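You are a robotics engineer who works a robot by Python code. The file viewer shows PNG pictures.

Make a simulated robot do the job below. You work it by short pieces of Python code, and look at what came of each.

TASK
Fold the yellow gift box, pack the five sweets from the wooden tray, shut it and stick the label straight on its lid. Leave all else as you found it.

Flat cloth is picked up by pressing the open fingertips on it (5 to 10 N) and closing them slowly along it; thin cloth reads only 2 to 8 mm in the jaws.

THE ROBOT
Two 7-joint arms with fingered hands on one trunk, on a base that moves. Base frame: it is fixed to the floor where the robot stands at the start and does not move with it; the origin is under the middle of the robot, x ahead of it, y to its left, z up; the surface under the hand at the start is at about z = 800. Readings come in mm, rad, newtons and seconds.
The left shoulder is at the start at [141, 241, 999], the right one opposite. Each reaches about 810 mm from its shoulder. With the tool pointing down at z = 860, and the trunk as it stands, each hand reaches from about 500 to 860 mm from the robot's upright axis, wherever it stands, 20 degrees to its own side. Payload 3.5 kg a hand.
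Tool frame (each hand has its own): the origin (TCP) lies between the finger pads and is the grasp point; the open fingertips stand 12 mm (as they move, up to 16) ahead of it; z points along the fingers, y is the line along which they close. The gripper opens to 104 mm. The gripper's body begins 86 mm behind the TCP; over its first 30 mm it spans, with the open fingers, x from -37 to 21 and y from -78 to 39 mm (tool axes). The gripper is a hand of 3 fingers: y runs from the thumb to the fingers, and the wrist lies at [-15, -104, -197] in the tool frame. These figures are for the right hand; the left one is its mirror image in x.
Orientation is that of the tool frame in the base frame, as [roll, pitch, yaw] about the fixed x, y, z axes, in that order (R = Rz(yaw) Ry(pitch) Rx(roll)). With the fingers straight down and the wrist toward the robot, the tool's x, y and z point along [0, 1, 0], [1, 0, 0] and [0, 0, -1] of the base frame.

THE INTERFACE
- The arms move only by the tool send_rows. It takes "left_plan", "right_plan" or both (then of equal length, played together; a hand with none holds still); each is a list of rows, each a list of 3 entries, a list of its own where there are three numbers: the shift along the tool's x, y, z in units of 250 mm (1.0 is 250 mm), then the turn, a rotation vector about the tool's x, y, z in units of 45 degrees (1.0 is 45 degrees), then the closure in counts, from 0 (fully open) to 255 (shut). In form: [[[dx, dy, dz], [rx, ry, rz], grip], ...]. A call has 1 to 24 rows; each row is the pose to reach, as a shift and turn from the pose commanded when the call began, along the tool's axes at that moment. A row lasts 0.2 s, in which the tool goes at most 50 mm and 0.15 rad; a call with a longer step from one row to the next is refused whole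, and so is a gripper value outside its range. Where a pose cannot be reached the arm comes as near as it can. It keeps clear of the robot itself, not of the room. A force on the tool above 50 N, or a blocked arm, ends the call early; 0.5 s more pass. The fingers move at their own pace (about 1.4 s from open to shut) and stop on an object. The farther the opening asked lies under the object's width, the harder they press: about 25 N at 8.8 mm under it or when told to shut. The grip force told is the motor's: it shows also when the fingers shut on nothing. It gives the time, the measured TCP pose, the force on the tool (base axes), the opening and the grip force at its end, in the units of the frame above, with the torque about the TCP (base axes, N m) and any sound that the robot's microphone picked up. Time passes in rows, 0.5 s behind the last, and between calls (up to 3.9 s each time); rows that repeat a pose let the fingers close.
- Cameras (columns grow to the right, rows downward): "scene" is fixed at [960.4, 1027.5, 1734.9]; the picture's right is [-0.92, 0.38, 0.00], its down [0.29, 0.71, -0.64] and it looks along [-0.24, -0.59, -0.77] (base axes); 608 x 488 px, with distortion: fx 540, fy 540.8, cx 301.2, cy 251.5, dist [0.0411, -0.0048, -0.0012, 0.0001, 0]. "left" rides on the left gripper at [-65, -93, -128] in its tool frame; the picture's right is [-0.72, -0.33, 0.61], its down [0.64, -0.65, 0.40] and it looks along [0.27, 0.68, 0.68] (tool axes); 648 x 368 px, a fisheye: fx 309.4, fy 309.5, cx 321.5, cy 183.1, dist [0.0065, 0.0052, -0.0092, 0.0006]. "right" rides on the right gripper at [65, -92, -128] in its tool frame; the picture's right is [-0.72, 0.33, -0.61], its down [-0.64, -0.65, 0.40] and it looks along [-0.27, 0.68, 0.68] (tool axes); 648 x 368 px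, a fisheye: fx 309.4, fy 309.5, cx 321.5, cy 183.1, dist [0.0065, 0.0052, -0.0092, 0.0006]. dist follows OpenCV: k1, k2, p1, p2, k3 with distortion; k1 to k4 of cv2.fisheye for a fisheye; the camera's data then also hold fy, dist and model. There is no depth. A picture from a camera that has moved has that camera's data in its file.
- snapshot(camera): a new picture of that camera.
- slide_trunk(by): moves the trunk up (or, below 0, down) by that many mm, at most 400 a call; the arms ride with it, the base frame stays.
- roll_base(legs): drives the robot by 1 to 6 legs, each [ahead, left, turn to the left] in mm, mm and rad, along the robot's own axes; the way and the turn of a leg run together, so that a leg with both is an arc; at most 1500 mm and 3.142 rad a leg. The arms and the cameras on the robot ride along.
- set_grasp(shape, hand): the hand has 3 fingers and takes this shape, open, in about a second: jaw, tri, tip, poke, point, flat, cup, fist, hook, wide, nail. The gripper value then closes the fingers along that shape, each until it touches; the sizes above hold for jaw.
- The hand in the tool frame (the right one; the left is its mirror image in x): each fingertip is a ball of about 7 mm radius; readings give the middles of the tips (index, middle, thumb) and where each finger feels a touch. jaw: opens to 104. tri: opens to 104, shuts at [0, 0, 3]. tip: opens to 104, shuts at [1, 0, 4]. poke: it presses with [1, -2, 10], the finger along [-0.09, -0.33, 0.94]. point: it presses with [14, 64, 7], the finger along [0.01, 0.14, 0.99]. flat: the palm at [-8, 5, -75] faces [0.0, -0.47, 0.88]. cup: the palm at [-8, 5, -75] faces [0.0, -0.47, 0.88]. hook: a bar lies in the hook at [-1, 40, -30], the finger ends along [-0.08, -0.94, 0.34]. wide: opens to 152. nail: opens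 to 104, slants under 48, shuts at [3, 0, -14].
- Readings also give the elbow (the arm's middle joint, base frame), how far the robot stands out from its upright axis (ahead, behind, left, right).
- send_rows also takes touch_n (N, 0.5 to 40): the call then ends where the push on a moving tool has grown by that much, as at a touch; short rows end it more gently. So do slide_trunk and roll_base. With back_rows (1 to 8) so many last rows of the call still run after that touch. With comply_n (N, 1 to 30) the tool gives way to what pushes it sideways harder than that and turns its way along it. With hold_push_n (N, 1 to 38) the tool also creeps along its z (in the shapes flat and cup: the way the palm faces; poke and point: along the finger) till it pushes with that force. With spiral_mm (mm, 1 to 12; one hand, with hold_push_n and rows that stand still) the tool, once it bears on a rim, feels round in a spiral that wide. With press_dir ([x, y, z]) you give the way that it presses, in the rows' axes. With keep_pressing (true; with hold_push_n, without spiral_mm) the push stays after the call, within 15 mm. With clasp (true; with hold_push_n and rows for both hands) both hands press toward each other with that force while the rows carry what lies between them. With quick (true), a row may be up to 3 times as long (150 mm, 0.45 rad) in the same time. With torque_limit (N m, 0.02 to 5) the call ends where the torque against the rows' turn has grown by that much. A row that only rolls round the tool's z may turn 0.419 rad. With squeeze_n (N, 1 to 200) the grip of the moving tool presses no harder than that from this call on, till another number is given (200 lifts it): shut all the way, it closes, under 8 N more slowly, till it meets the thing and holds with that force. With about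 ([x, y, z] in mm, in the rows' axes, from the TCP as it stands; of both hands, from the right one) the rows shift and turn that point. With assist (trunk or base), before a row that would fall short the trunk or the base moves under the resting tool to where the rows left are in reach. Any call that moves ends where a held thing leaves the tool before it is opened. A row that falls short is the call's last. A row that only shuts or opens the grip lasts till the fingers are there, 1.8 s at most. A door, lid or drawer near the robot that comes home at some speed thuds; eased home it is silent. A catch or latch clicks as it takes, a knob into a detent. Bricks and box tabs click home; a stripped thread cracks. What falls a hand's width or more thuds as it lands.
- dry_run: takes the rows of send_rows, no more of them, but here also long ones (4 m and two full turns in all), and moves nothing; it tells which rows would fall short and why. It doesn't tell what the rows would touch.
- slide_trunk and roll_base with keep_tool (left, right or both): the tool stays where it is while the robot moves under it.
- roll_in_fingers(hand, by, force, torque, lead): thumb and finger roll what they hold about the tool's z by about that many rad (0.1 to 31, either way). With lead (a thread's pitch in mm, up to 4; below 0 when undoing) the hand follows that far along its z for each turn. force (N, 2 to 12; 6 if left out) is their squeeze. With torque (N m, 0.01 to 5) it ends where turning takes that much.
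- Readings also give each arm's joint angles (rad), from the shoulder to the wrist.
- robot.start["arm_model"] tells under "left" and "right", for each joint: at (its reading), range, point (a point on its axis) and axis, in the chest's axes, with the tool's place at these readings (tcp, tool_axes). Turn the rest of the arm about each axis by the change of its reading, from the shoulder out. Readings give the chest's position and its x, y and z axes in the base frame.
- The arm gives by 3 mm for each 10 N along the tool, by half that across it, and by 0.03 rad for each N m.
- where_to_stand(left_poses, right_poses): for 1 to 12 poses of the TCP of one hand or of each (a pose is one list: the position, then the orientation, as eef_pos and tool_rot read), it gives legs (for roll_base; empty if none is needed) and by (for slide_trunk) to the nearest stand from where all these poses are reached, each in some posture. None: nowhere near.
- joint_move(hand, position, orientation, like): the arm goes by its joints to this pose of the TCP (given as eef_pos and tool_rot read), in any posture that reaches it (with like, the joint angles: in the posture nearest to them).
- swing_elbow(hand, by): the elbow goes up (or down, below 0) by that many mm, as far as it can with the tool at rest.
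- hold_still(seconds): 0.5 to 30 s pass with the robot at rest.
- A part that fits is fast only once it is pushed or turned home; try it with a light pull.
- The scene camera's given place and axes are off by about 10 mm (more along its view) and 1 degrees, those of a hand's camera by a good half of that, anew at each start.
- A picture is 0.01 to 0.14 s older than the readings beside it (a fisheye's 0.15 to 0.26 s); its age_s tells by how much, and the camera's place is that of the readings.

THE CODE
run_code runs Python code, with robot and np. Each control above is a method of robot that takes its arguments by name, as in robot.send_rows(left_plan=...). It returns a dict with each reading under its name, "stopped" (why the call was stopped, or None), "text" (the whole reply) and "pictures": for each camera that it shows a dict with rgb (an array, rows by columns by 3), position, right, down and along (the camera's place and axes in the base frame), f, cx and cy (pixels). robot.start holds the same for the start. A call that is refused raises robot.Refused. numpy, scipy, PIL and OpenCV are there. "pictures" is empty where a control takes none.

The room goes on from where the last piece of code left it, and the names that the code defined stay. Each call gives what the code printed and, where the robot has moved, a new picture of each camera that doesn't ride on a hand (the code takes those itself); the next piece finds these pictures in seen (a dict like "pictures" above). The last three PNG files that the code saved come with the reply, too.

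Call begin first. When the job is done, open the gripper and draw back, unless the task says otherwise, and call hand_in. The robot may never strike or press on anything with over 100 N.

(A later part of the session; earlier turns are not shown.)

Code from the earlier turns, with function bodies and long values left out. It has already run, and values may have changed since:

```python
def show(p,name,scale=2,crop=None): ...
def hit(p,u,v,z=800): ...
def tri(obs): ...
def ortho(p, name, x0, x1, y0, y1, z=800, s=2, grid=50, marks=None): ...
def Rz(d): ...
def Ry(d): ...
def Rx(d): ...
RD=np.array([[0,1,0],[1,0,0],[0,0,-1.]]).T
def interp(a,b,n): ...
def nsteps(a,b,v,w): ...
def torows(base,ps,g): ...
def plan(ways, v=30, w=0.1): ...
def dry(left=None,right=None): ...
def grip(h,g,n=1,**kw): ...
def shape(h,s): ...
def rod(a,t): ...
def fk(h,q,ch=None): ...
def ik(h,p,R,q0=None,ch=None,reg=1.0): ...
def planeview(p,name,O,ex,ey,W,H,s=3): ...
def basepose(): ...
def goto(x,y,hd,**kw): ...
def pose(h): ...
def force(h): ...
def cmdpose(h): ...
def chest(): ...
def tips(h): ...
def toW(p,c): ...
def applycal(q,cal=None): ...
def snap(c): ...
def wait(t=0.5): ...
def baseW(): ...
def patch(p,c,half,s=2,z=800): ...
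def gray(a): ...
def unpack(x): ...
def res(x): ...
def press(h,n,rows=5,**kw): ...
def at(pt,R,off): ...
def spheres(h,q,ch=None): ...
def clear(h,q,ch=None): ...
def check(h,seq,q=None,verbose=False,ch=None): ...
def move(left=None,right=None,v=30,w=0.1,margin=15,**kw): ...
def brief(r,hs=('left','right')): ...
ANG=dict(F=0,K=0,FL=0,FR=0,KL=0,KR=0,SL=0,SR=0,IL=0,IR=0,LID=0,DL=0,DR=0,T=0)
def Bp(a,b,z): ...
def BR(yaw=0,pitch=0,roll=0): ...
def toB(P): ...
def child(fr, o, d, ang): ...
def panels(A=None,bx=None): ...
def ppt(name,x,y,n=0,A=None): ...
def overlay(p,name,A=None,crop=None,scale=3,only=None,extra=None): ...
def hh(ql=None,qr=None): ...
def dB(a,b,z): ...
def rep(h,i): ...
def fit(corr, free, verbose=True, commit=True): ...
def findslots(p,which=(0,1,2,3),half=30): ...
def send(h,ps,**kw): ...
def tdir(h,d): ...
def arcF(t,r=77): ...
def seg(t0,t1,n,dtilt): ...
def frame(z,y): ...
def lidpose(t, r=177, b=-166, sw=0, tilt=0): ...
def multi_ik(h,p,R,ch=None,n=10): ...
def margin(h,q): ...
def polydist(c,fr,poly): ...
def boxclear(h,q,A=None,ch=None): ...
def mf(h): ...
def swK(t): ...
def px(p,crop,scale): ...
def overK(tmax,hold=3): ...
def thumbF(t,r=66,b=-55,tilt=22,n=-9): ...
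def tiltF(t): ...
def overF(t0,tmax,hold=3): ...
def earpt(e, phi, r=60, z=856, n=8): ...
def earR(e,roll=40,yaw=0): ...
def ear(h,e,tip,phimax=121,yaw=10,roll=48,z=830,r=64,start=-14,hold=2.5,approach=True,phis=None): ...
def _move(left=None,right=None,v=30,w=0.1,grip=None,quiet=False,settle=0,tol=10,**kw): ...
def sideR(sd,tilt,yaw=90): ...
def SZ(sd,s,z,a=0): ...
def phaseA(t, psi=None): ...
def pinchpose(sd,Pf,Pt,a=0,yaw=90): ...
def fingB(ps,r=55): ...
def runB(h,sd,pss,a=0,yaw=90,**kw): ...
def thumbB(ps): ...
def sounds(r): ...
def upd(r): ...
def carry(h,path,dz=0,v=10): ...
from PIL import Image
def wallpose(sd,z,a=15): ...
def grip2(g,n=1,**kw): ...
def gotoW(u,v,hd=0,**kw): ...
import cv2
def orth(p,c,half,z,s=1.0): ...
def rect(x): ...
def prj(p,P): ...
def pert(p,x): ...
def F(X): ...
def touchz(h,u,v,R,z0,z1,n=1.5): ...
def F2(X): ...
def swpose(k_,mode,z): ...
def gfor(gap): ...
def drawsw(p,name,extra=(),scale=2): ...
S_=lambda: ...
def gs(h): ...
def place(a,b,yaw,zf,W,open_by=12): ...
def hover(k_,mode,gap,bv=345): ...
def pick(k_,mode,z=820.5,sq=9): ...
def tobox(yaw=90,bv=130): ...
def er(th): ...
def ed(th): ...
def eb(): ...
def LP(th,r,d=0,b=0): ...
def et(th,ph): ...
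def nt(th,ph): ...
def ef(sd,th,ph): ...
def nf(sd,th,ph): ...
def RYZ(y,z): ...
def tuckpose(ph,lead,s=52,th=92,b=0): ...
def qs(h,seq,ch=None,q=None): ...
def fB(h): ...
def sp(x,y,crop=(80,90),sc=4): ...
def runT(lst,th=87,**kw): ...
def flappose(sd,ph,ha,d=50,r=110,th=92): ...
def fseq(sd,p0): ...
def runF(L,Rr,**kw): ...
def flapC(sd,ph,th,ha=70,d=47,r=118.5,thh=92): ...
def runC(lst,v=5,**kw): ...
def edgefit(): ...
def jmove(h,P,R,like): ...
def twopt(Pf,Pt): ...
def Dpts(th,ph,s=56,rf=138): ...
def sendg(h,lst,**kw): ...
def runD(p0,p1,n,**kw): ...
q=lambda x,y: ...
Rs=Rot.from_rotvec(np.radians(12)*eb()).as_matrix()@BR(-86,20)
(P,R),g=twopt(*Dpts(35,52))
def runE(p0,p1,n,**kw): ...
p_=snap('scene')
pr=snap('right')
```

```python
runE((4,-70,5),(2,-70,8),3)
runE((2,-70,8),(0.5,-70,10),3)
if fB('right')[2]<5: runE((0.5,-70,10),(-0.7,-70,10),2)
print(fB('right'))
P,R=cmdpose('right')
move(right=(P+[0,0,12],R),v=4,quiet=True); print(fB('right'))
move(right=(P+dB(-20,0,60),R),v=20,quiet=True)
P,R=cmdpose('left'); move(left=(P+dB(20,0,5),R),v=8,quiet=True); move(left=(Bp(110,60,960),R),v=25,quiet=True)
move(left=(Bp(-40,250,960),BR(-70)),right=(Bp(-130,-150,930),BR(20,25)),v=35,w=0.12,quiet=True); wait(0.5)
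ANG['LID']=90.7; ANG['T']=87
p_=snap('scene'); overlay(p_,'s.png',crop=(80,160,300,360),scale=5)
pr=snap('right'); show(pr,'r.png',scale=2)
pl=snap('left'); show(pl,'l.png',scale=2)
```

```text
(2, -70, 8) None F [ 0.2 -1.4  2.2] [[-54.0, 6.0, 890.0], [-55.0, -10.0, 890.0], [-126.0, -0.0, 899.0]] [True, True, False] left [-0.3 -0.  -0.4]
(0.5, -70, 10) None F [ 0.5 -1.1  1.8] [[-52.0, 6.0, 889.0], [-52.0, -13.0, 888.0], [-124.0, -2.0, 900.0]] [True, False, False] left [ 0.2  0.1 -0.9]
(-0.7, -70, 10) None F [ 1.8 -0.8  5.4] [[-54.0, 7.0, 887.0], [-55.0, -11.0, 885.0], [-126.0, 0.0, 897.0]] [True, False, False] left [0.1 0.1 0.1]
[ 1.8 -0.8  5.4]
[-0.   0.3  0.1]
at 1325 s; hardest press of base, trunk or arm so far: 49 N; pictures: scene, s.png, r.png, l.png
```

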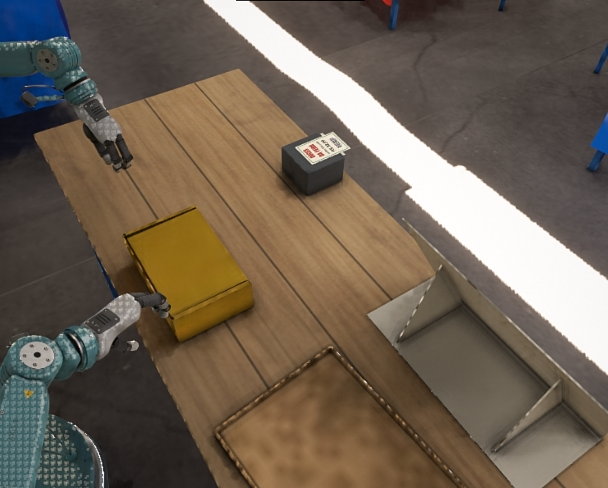

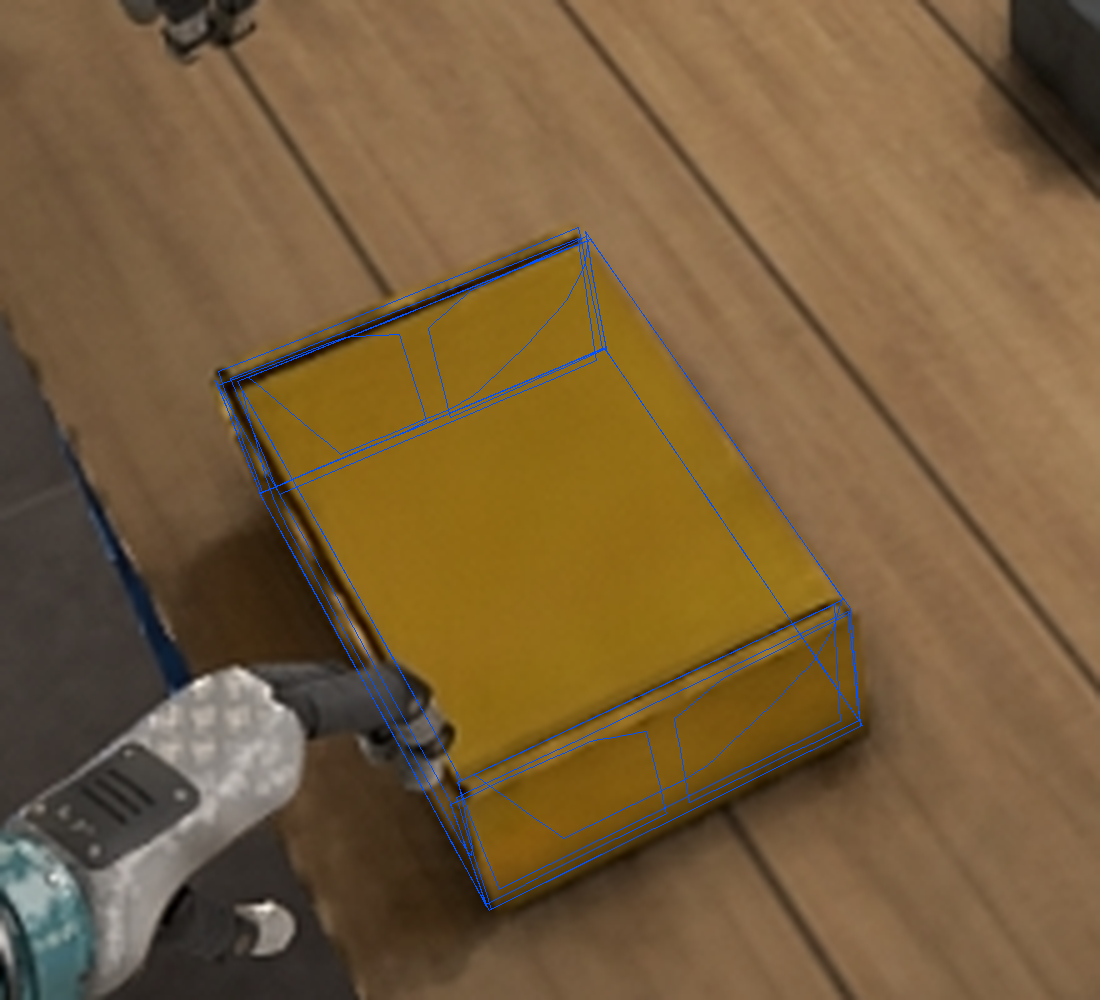

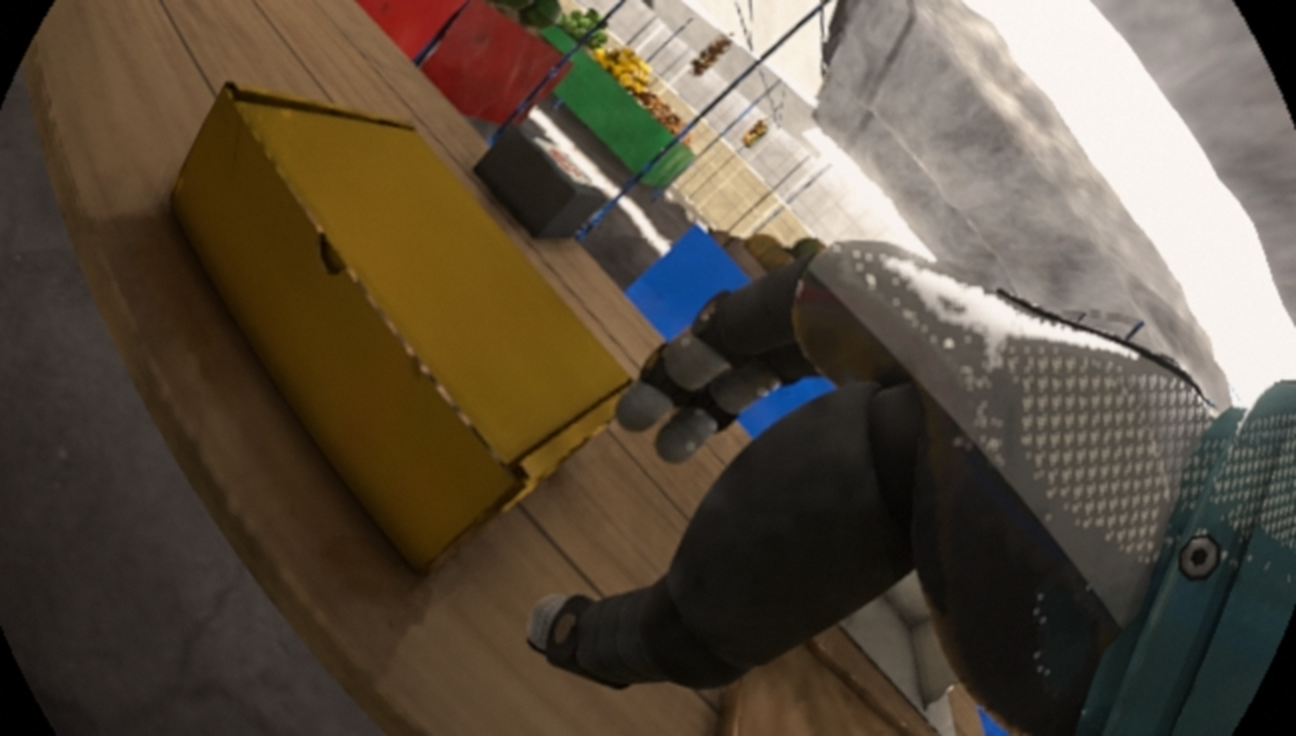

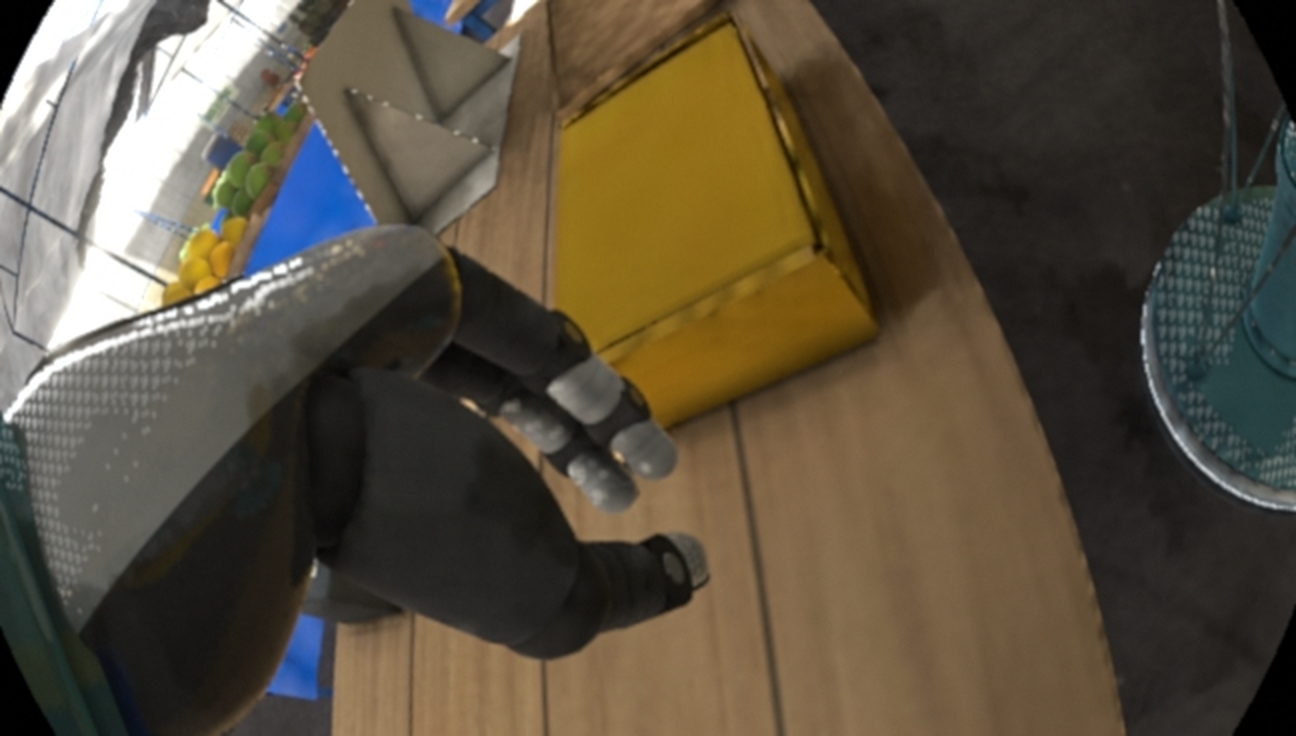

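```python
move(left=(Bp(-60,250,1050),BR(-50)),right=(Bp(-140,-200,1050),BR(10)),v=45,w=0.14,quiet=True)
def relpose(x,y,z,yaw=0,pitch=0):
    b=baseW(); Rb=Rz(b[2]); return np.array([b[0],b[1],0])+Rb@np.array([x,y,z*1.]),Rb@Rz(yaw)@Ry(-pitch)@RD
move(left=relpose(540,200,1040,-30),right=relpose(540,-200,1040,30),v=45,w=0.14,quiet=True)
print(S_()['stands out'])
for wp in [(1510,-400,165),(1430,-740,148),(1200,-960,120),(780,-1000,90),(350,-900,50),(-30,-500,10),(-150,100,0)]:
    r=gotoW(*wp)
    if r['stopped']: break
print(baseW(),[pose(h)[0].round() for h in ['left','right']])
```

```text
[613.0, 240.0, 539.0, 535.0]
[1559.8, -129.4, 3.046] None
[1536.9, -477.9, 2.771] None
[1355.1, -727.2, 2.28] None
[958.7, -842.6, 1.749] None
[503.6, -835.9, 1.066] None
[58.5, -498.8, 0.35] None
[-175.4, 76.7, 0.192] None
[-159.   106.5    0.8] [array([ 384.,  310., 1041.]), array([ 389.,  -88., 1041.])]
at 1358 s; hardest press of base, trunk or arm so far: 49 N; pictures: scene
```

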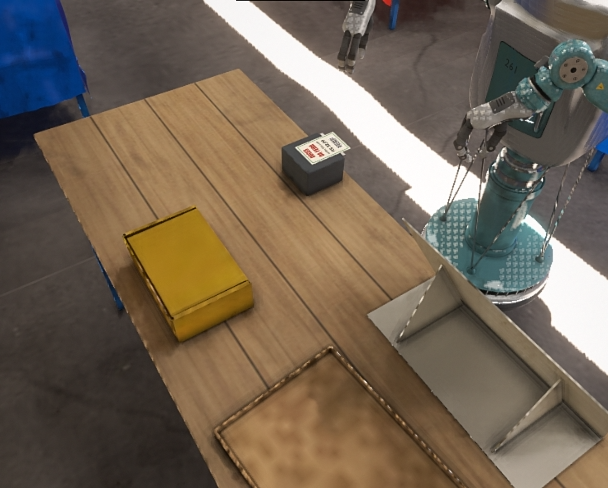

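```python
def WR(yaw=0,pitch=0): return Rz(yaw)@Ry(-pitch)@RD
move(left=[(np.array([340,450,1030.]),WR(0,30)),(np.array([380,650,985.]),WR(5,58))],right=(np.array([470,-90,960.]),WR(0,0)),v=35,w=0.12,quiet=True); wait(0.5)
pl=snap('left'); show(pl,'l.png',scale=2)
pL1=snap('right'); show(pL1,'r.png',scale=2)
ortho(pL1,'o1.png',420,620,-110,60,875,5,grid=25)
```

```text
Traceback (most recent call last):
  File "code161", line 2, in <module>
    move(left=[(np.array([340,450,1030.]),WR(0,30)),(np.array([380,650,985.]),WR(5,58))],right=(np.array([470,-90,960.]),WR(0,0)),v=35,w=0.12,quiet=True); wait(0.5)
    ~~~~^^^^^^^^^^^^^^^^^^^^^^^^^^^^^^^^^^^^^^^^^^^^^^^^^^^^^^^^^^^^^^^^^^^^^^^^^^^^^^^^^^^^^^^^^^^^^^^^^^^^^^^^^^^^^^^^^^^^^^^^^^^^^^^^^^^^^^^^^^^^^^^^^
  File "code23", line 27, in move
    seq=plan(ways,30,0.1)
  File "code4", line 27, in plan
    tg={h:(np.asarray(ways[h][k][0],float),ways[h][k][1] if ways[h][k][1] is not None else cur[h][1]) for h in hs}
                      ~~~~~~~^^^
IndexError: list index out of range
at 1358 s; hardest press of base, trunk or arm so far: 49 N; pictures: none, as the robot has not moved
```

```python
move(left=[(np.array([340,450,1030.]),WR(0,30)),(np.array([380,650,985.]),WR(5,58))],v=35,w=0.12,quiet=True)
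move(right=(np.array([470,-90,960.]),WR(0,0)),v=35,w=0.12,quiet=True); wait(0.5)
pl=snap('left'); show(pl,'l.png',scale=2)
pL1=snap('right'); show(pL1,'r.png',scale=2)
ortho(pL1,'o1.png',420,620,-110,60,875,5,grid=25)
```

```text
at 1363 s; hardest press of base, trunk or arm so far: 49 N; pictures: scene, l.png, r.png, o1.png
```

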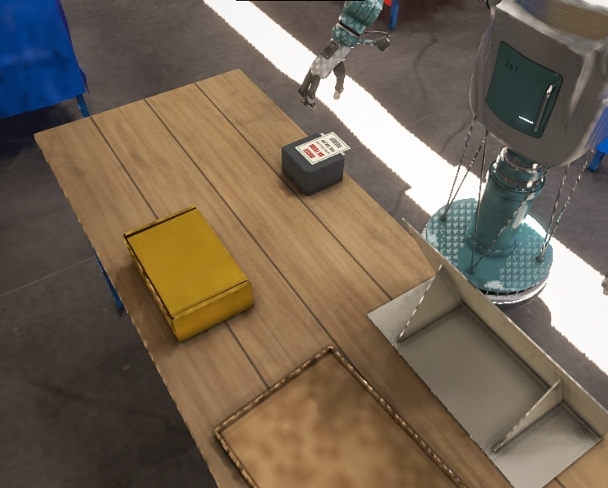

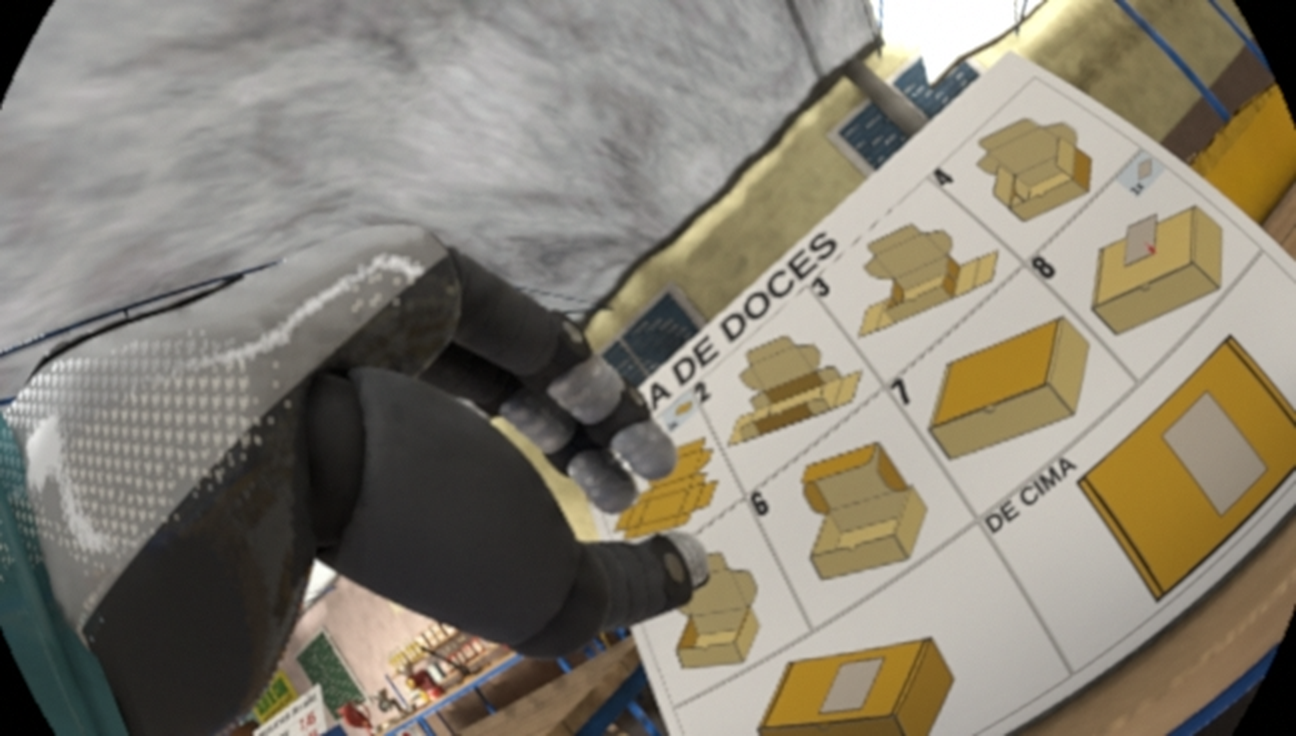

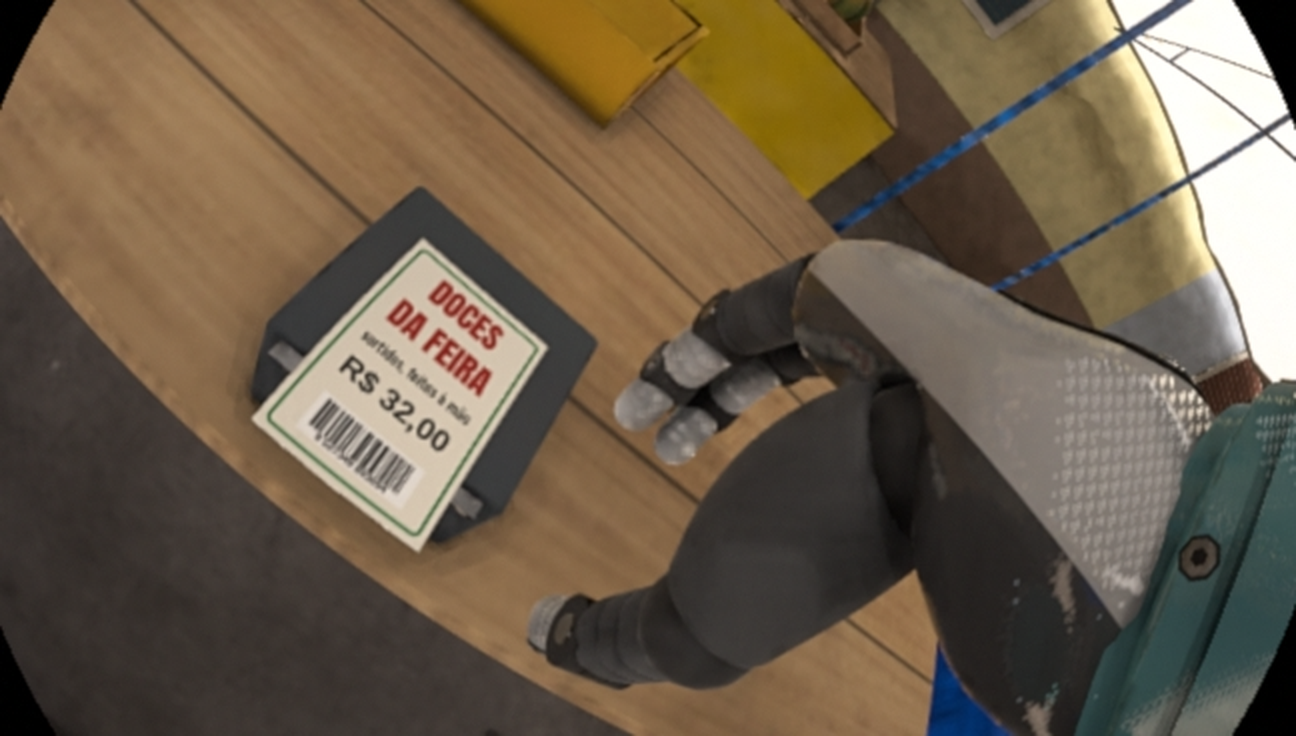

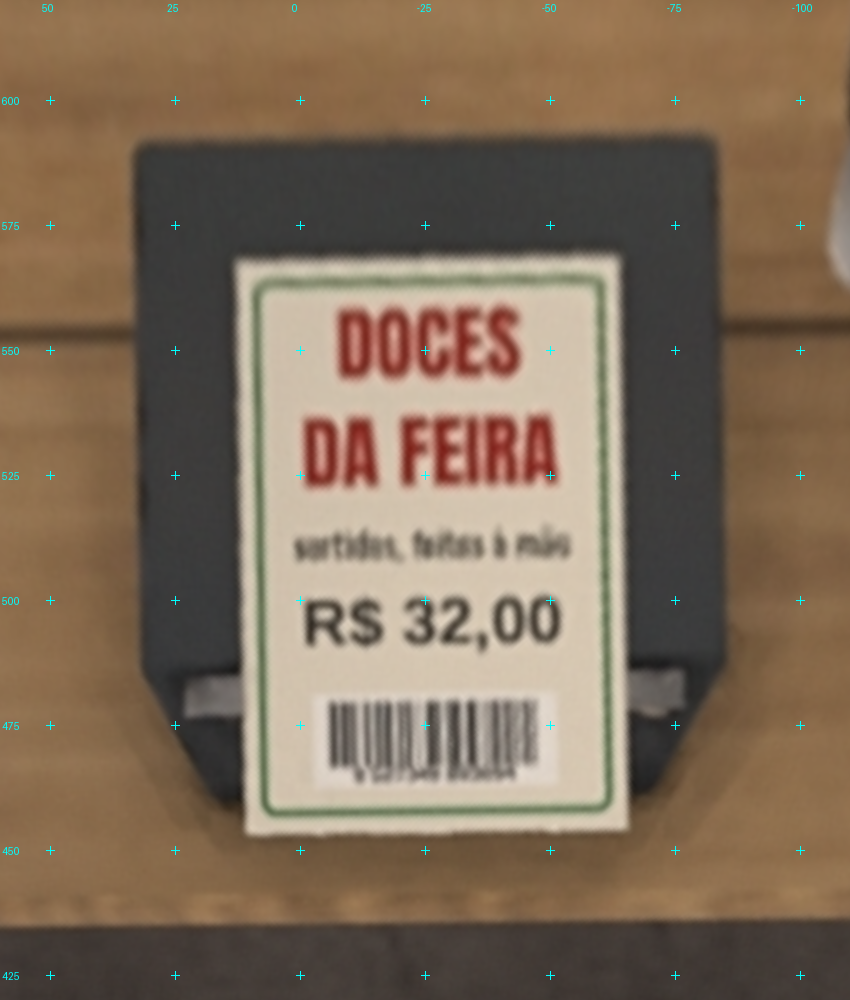

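```python
move(left=(np.array([385,610,900.]),WR(5,52)),v=30,w=0.12,quiet=True)
move(right=[(np.array([400,-100,940.]),WR(0,30)),(np.array([390,-100,850.]),WR(0,62))],v=30,w=0.12,quiet=True); wait(0.5)
pl=snap('left'); show(pl,'l.png',scale=2)
pL2=snap('right'); show(pL2,'r.png',scale=2)
def pview(p,d,up,f=700,W=1100,H=800):
    d=np.array(d,float); d/=np.linalg.norm(d); r=np.cross(d,up); r/=np.linalg.norm(r); dn=np.cross(d,r)
    X,Y=np.meshgrid((np.arange(W)-W/2)/f,(np.arange(H)-H/2)/f)
    P=np.asarray(p['position'])+1000*(d+X[...,None]*r+Y[...,None]*dn)
    q=prj(p,P.reshape(-1,3)).reshape(H,W,2).astype('f4'); return cv2.remap(p['rgb'],q[...,0],q[...,1],cv2.INTER_CUBIC)
Image.fromarray(pview(pl,[np.cos(np.radians(14)),0,-np.sin(np.radians(14))],[0,0,1],f=620,W=1300,H=800)).save('o1.png')
```

```text
at 1367 s; hardest press of base, trunk or arm so far: 49 N; pictures: scene, l.png, r.png, o1.png
```

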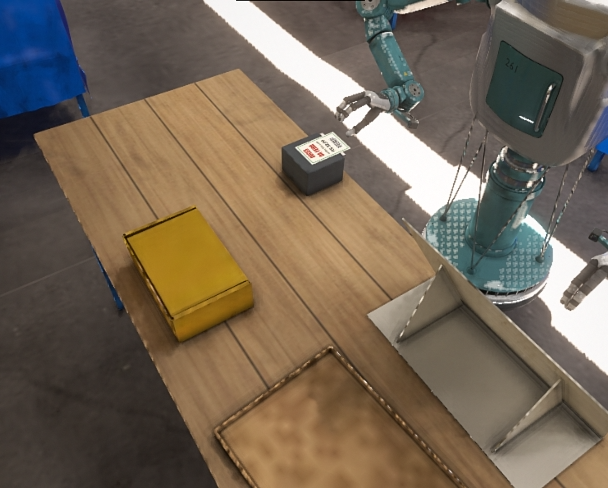

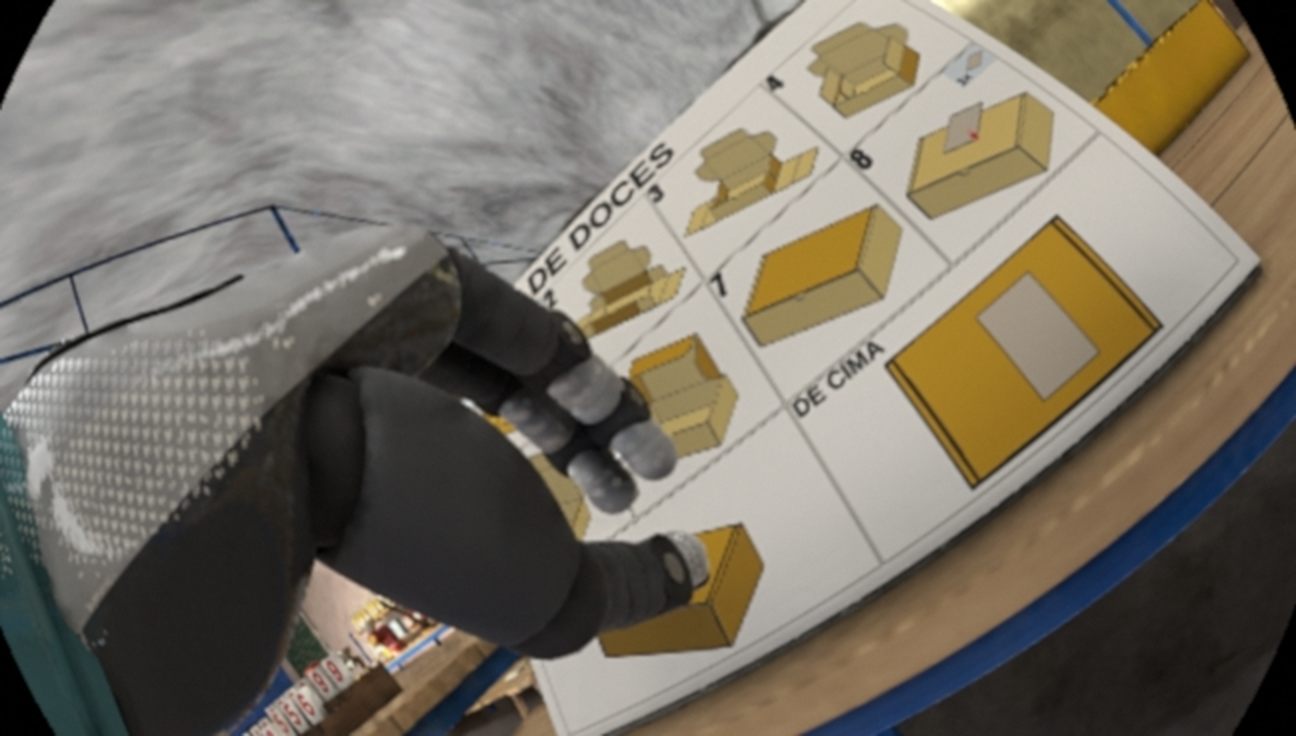

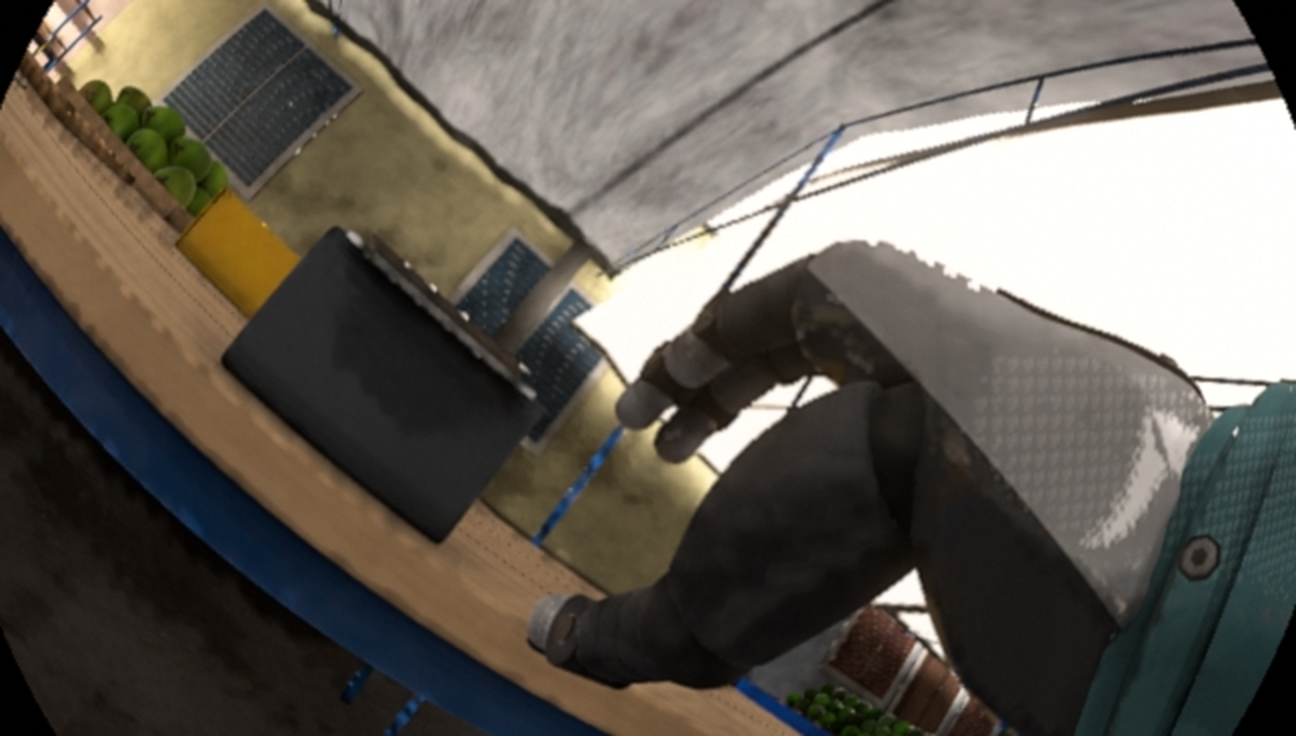

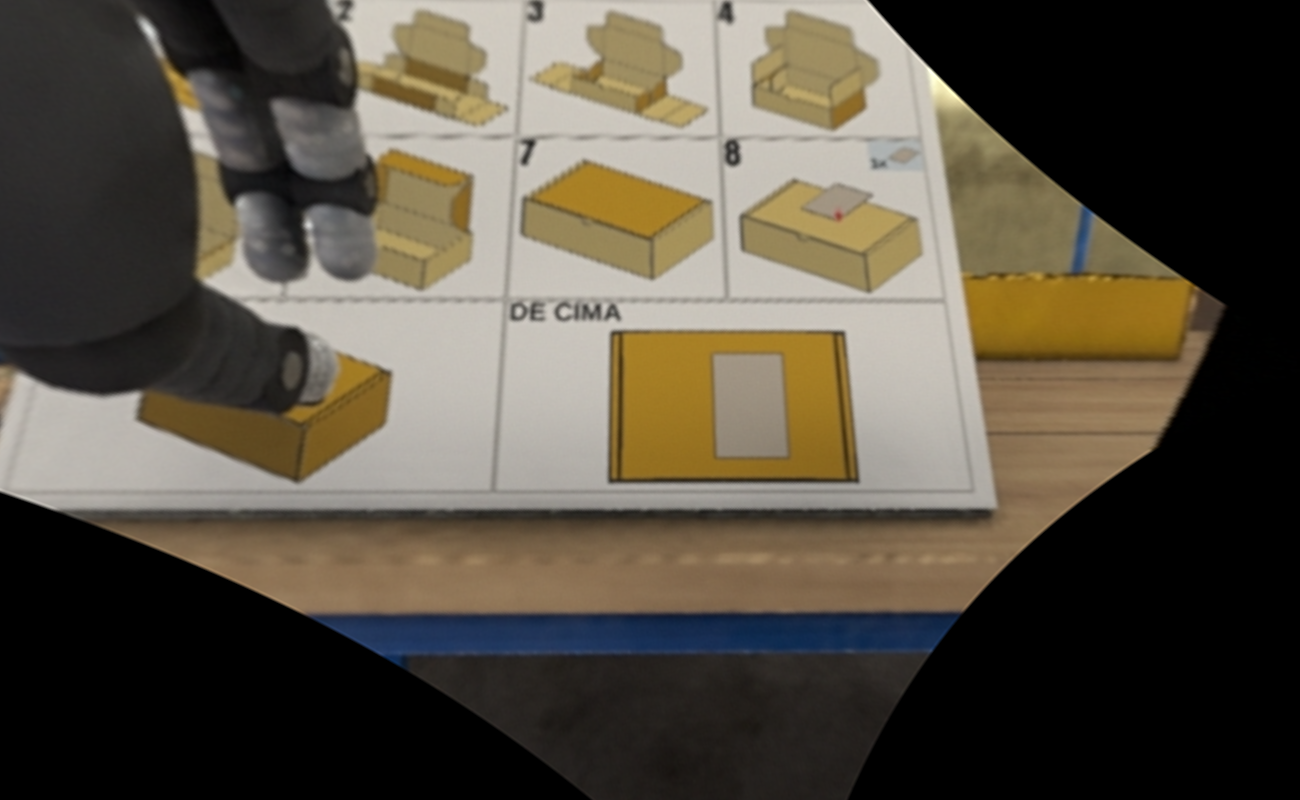

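```python
print(tri([(pL1,251/2,417/2),(pL2,374/2,235/2)]),tri([(pL1,419/2,551/2),(pL2,529/2,368/2)]))
move(left=[(np.array([340,500,960.]),WR(0,40)),(np.array([330,250,1000.]),WR(-40,10))],v=35,w=0.12,quiet=True)
def labpose(u,pitch=85,z=875.,v=-27.,yaw=1.0):
    R=WR(yaw,pitch); return np.array([u,v,z])-R@np.array([-1,-0.5,3.5]),R
grip('right',gfor(30),1)
seq=[labpose(410),labpose(464)]
qs('right',seq); d=dry(right=seq)
```

```text
(array([453.7,  10.6, 875. ]), [0.2269752350830857, 0.2269752350831178]) (array([454.4, -65. , 876.1]), [0.6868030089860601, 0.6868030089860617])
[539. 151. 876.] [1.21, 0.53, -2.02, 1.69, -1.21, -1.81, 2.12] [0. 0.]
[485. 151. 876.] [1.25, 0.48, -1.97, 1.51, -1.14, -1.69, 2.23] [0. 0.]
every row is in reach
right fingertips at the last pose, as now bent (base frame): [[462.0, 64.0, 896.0], [466.0, 47.0, 896.0], [459.0, 57.0, 852.0]]
at 1372 s; hardest press of base, trunk or arm so far: 49 N; pictures: scene
```

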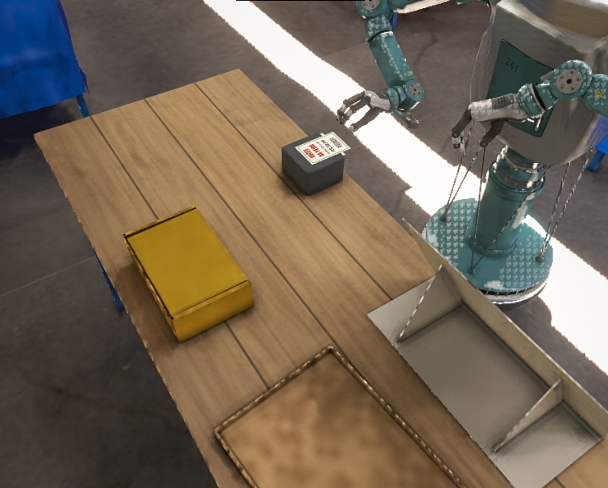

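```python
move(right=labpose(410),v=25,w=0.1,quiet=True)
move(right=labpose(463.5),v=8,quiet=True)
move(left=(np.array([440,130,880.]),WR(-75,35)),v=30,w=0.12,quiet=True); wait(0.5)
print(np.round(tips('right'),1),force('right').round(1))
pr=snap('right'); show(pr,'r.png',scale=2)
pl=snap('left'); show(pl,'l.png',scale=2)
```

```text
[[467.8 -18.8 897.7]
 [468.5 -36.1 898.5]
 [463.5 -25.2 852.8]] [0.6 0.2 0.8]
at 1378 s; hardest press of base, trunk or arm so far: 49 N; pictures: scene, r.png, l.png
```

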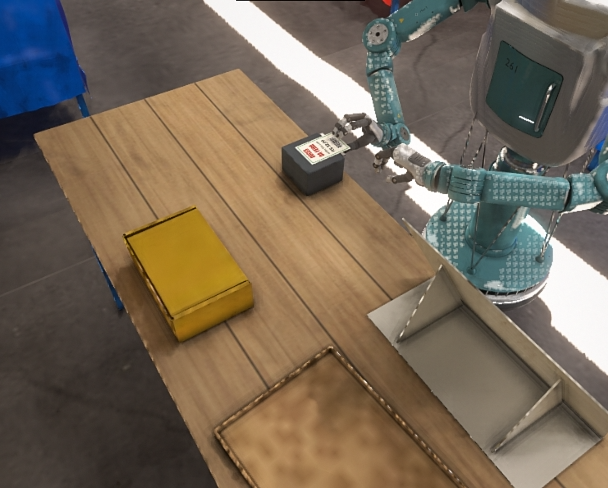

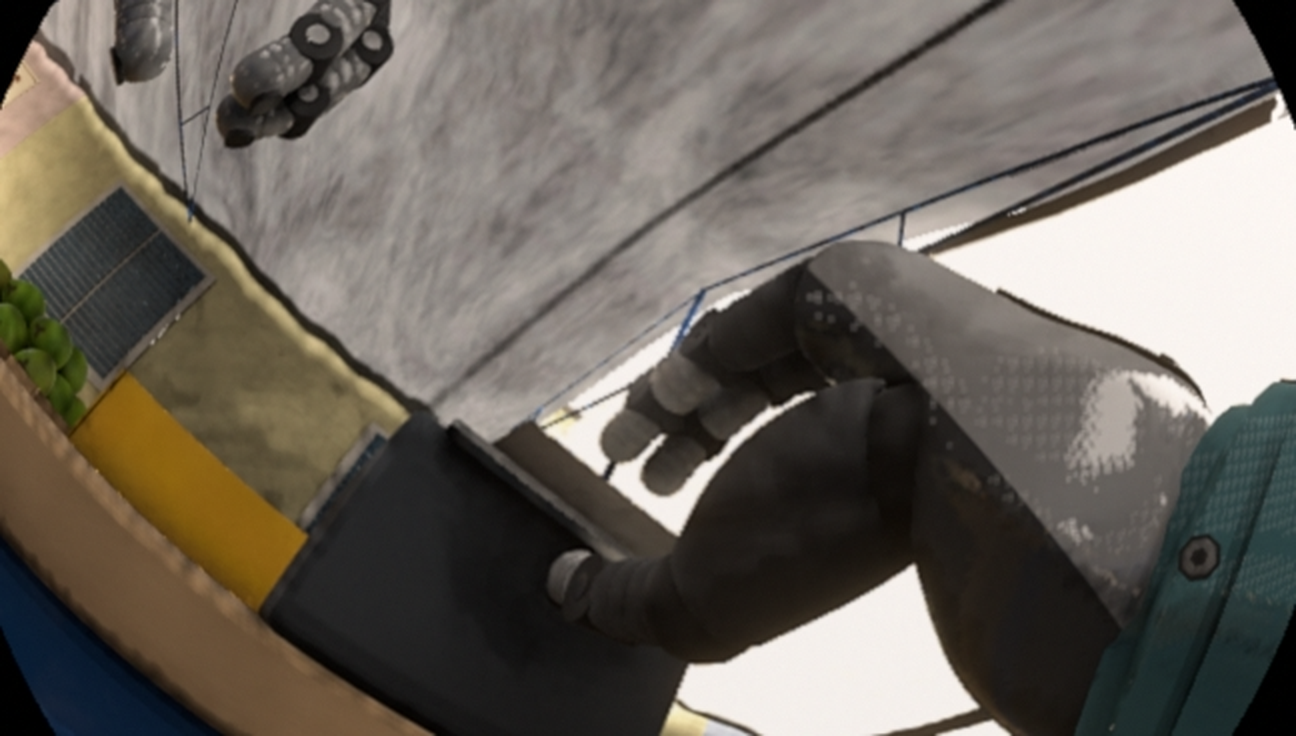

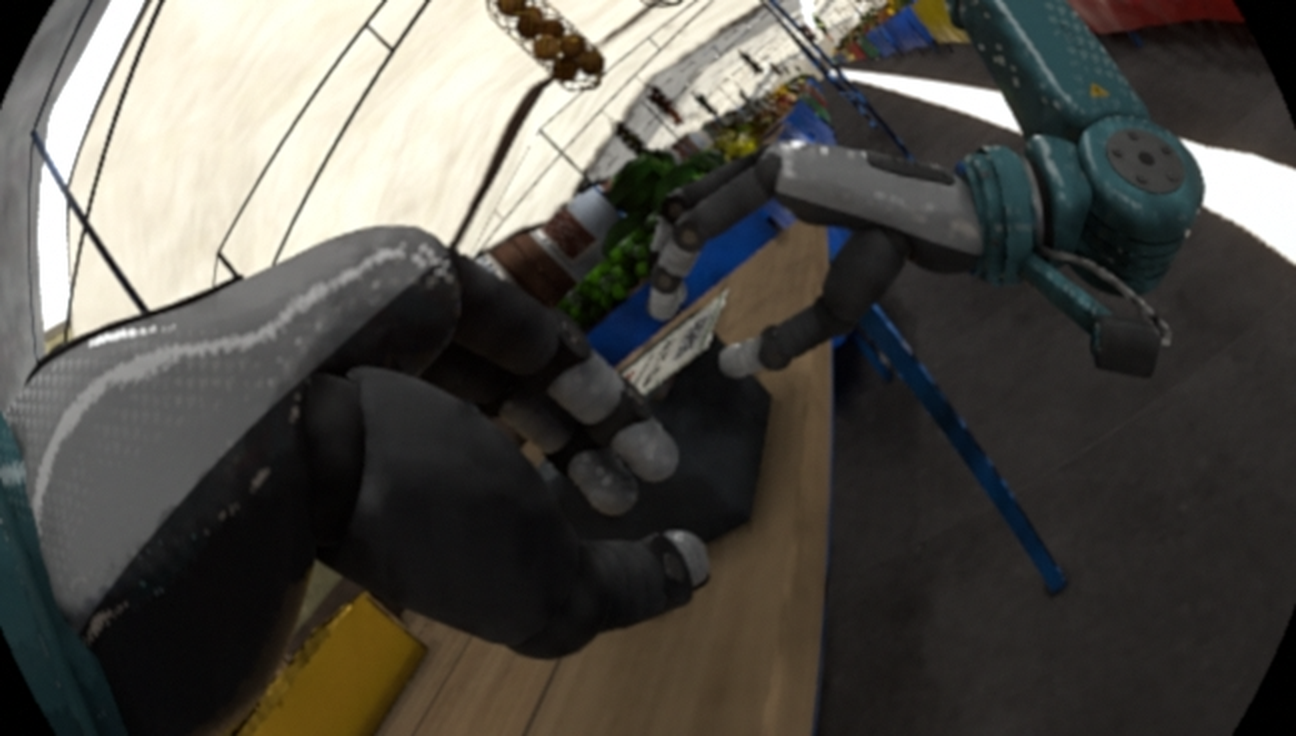

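```python
move(right=labpose(464,90),v=5,w=0.05,quiet=True)
grip('right',gfor(8),2); print(np.round(tips('right'),1),force('right').round(1))
grip('right',255,3,squeeze_n=14); print(np.round(tips('right'),1),gs('right'),S_().get('right_touch'))
for du,dz in [(-2,3),(-5,7)]:
    move(right=labpose(464+du,90,875+dz),v=2,quiet=True); print(du,dz,gs('right'))
wait(0.5)
pl=snap('left'); show(pl,'l.png',scale=4,crop=(250,80,450,260))
p_=snap('scene'); show(p_,'s.png',scale=8,crop=(270,100,390,200))
```

```text
[[463.3 -20.6 885.5]
 [465.  -37.9 887.2]
 [462.8 -26.4 862.8]] [-0.  -0.7 -0.1]
[[464.1 -21.  880.1]
 [465.1 -36.1 880.7]
 [462.8 -26.9 870.1]] (0.0, 14.2, array([ 1.9, -0. ,  1.3])) [[6.5, 1.4, 3.9], [-10.2, 1.1, 4.1], [0.0, -0.1, 2.2]]
-2 3 (0.0, 14.5, array([-0.4,  0.2,  0.1]))
-5 7 (0.0, 13.5, array([-0.1, -0.6, -0.1]))
at 1384 s; hardest press of base, trunk or arm so far: 49 N; pictures: scene, l.png, s.png
```

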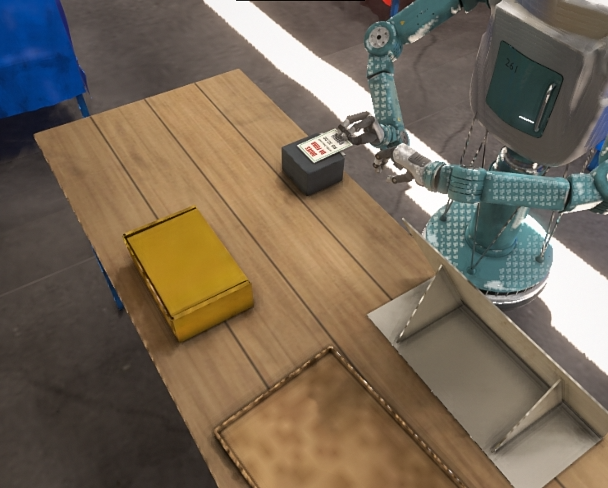

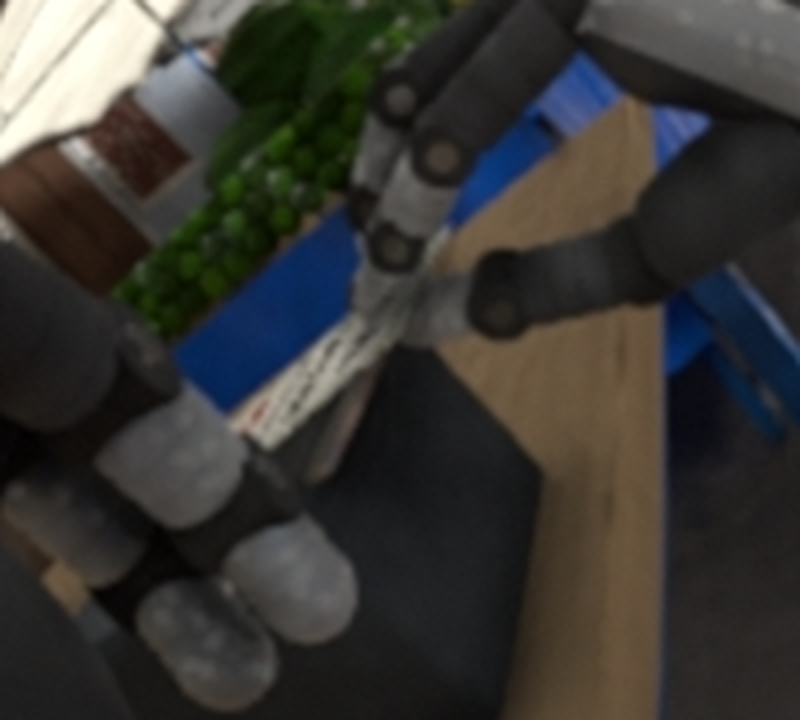

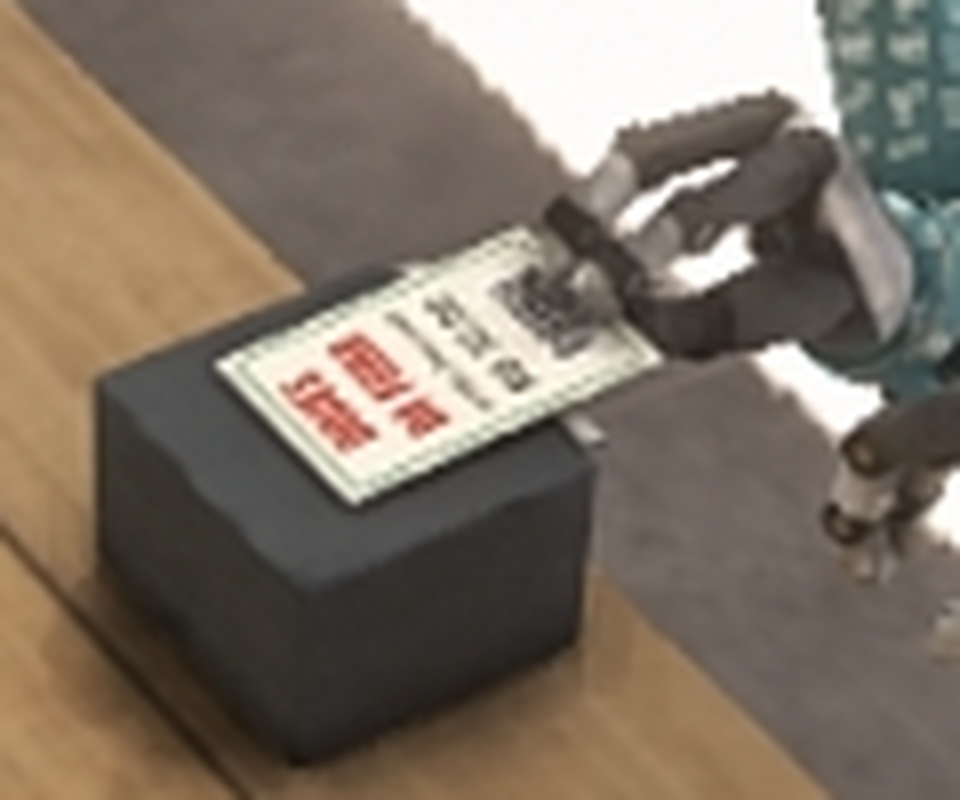

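```python
move(right=labpose(455,90,900),v=4,quiet=True); print(gs('right'))
move(right=labpose(445,90,950),v=10,quiet=True); print(gs('right'))
move(left=(np.array([470,130,930.]),WR(-85,35)),v=20,quiet=True)
wait(0.5)
pl=snap('left'); show(pl,'l.png',scale=2)
pr=snap('right'); show(pr,'r.png',scale=2)
p_=snap('scene'); show(p_,'s.png',scale=8,crop=(270,80,400,200))
```

```text
(0.0, 14.1, array([ 0.5, -0.1, -0.7]))
(0.0, 14.4, array([ 0.8, -0.3, -0.6]))
Traceback (most recent call last):
  File "code167", line 3, in <module>
    move(left=(np.array([470,130,930.]),WR(-85,35)),v=20,quiet=True)
    ~~~~^^^^^^^^^^^^^^^^^^^^^^^^^^^^^^^^^^^^^^^^^^^^^^^^^^^^^^^^^^^^
  File "code23", line 31, in move
    if wv[0]<min(margin,now-2) or err>8: raise RuntimeError('guard: %s clearance %.0f %s, ik err %.1f q=%s'%(h,*wv,err,np.round(q,2).tolist()))
                                         ^^^^^^^^^^^^^^^^^^^^^^^^^^^^^^^^^^^^^^^^^^^^^^^^^^^^^^^^^^^^^^^^^^^^^^^^^^^^^^^^^^^^^^^^^^^^^^^^^^^^^^
RuntimeError: guard: left clearance 4 fore/sign, ik err 0.0 q=[1.42, 0.38, -1.09, 0.98, 2.26, -1.06, -1.29]
at 1386 s; hardest press of base, trunk or arm so far: 49 N; pictures: scene
```

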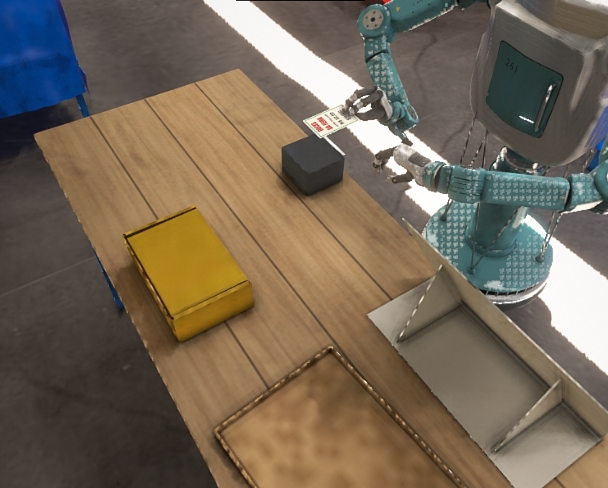

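```python
wait(0.5)
pl=snap('left'); show(pl,'l.png',scale=2)
pr=snap('right'); show(pr,'r.png',scale=2)
p_=snap('scene'); show(p_,'s.png',scale=8,crop=(270,80,400,200))
print(pose('right')[0],np.round(tips('right'),1))
move(left=(np.array([370,180,960.]),WR(-55,20)),v=25,w=0.1,quiet=True)
```

```text
[440.6 -25.6 950.6] [[444.4 -20.1 955.7]
 [443.8 -36.5 955.7]
 [443.1 -26.  945.7]]
at 1388 s; hardest press of base, trunk or arm so far: 49 N; pictures: scene, l.png, r.png, s.png
```

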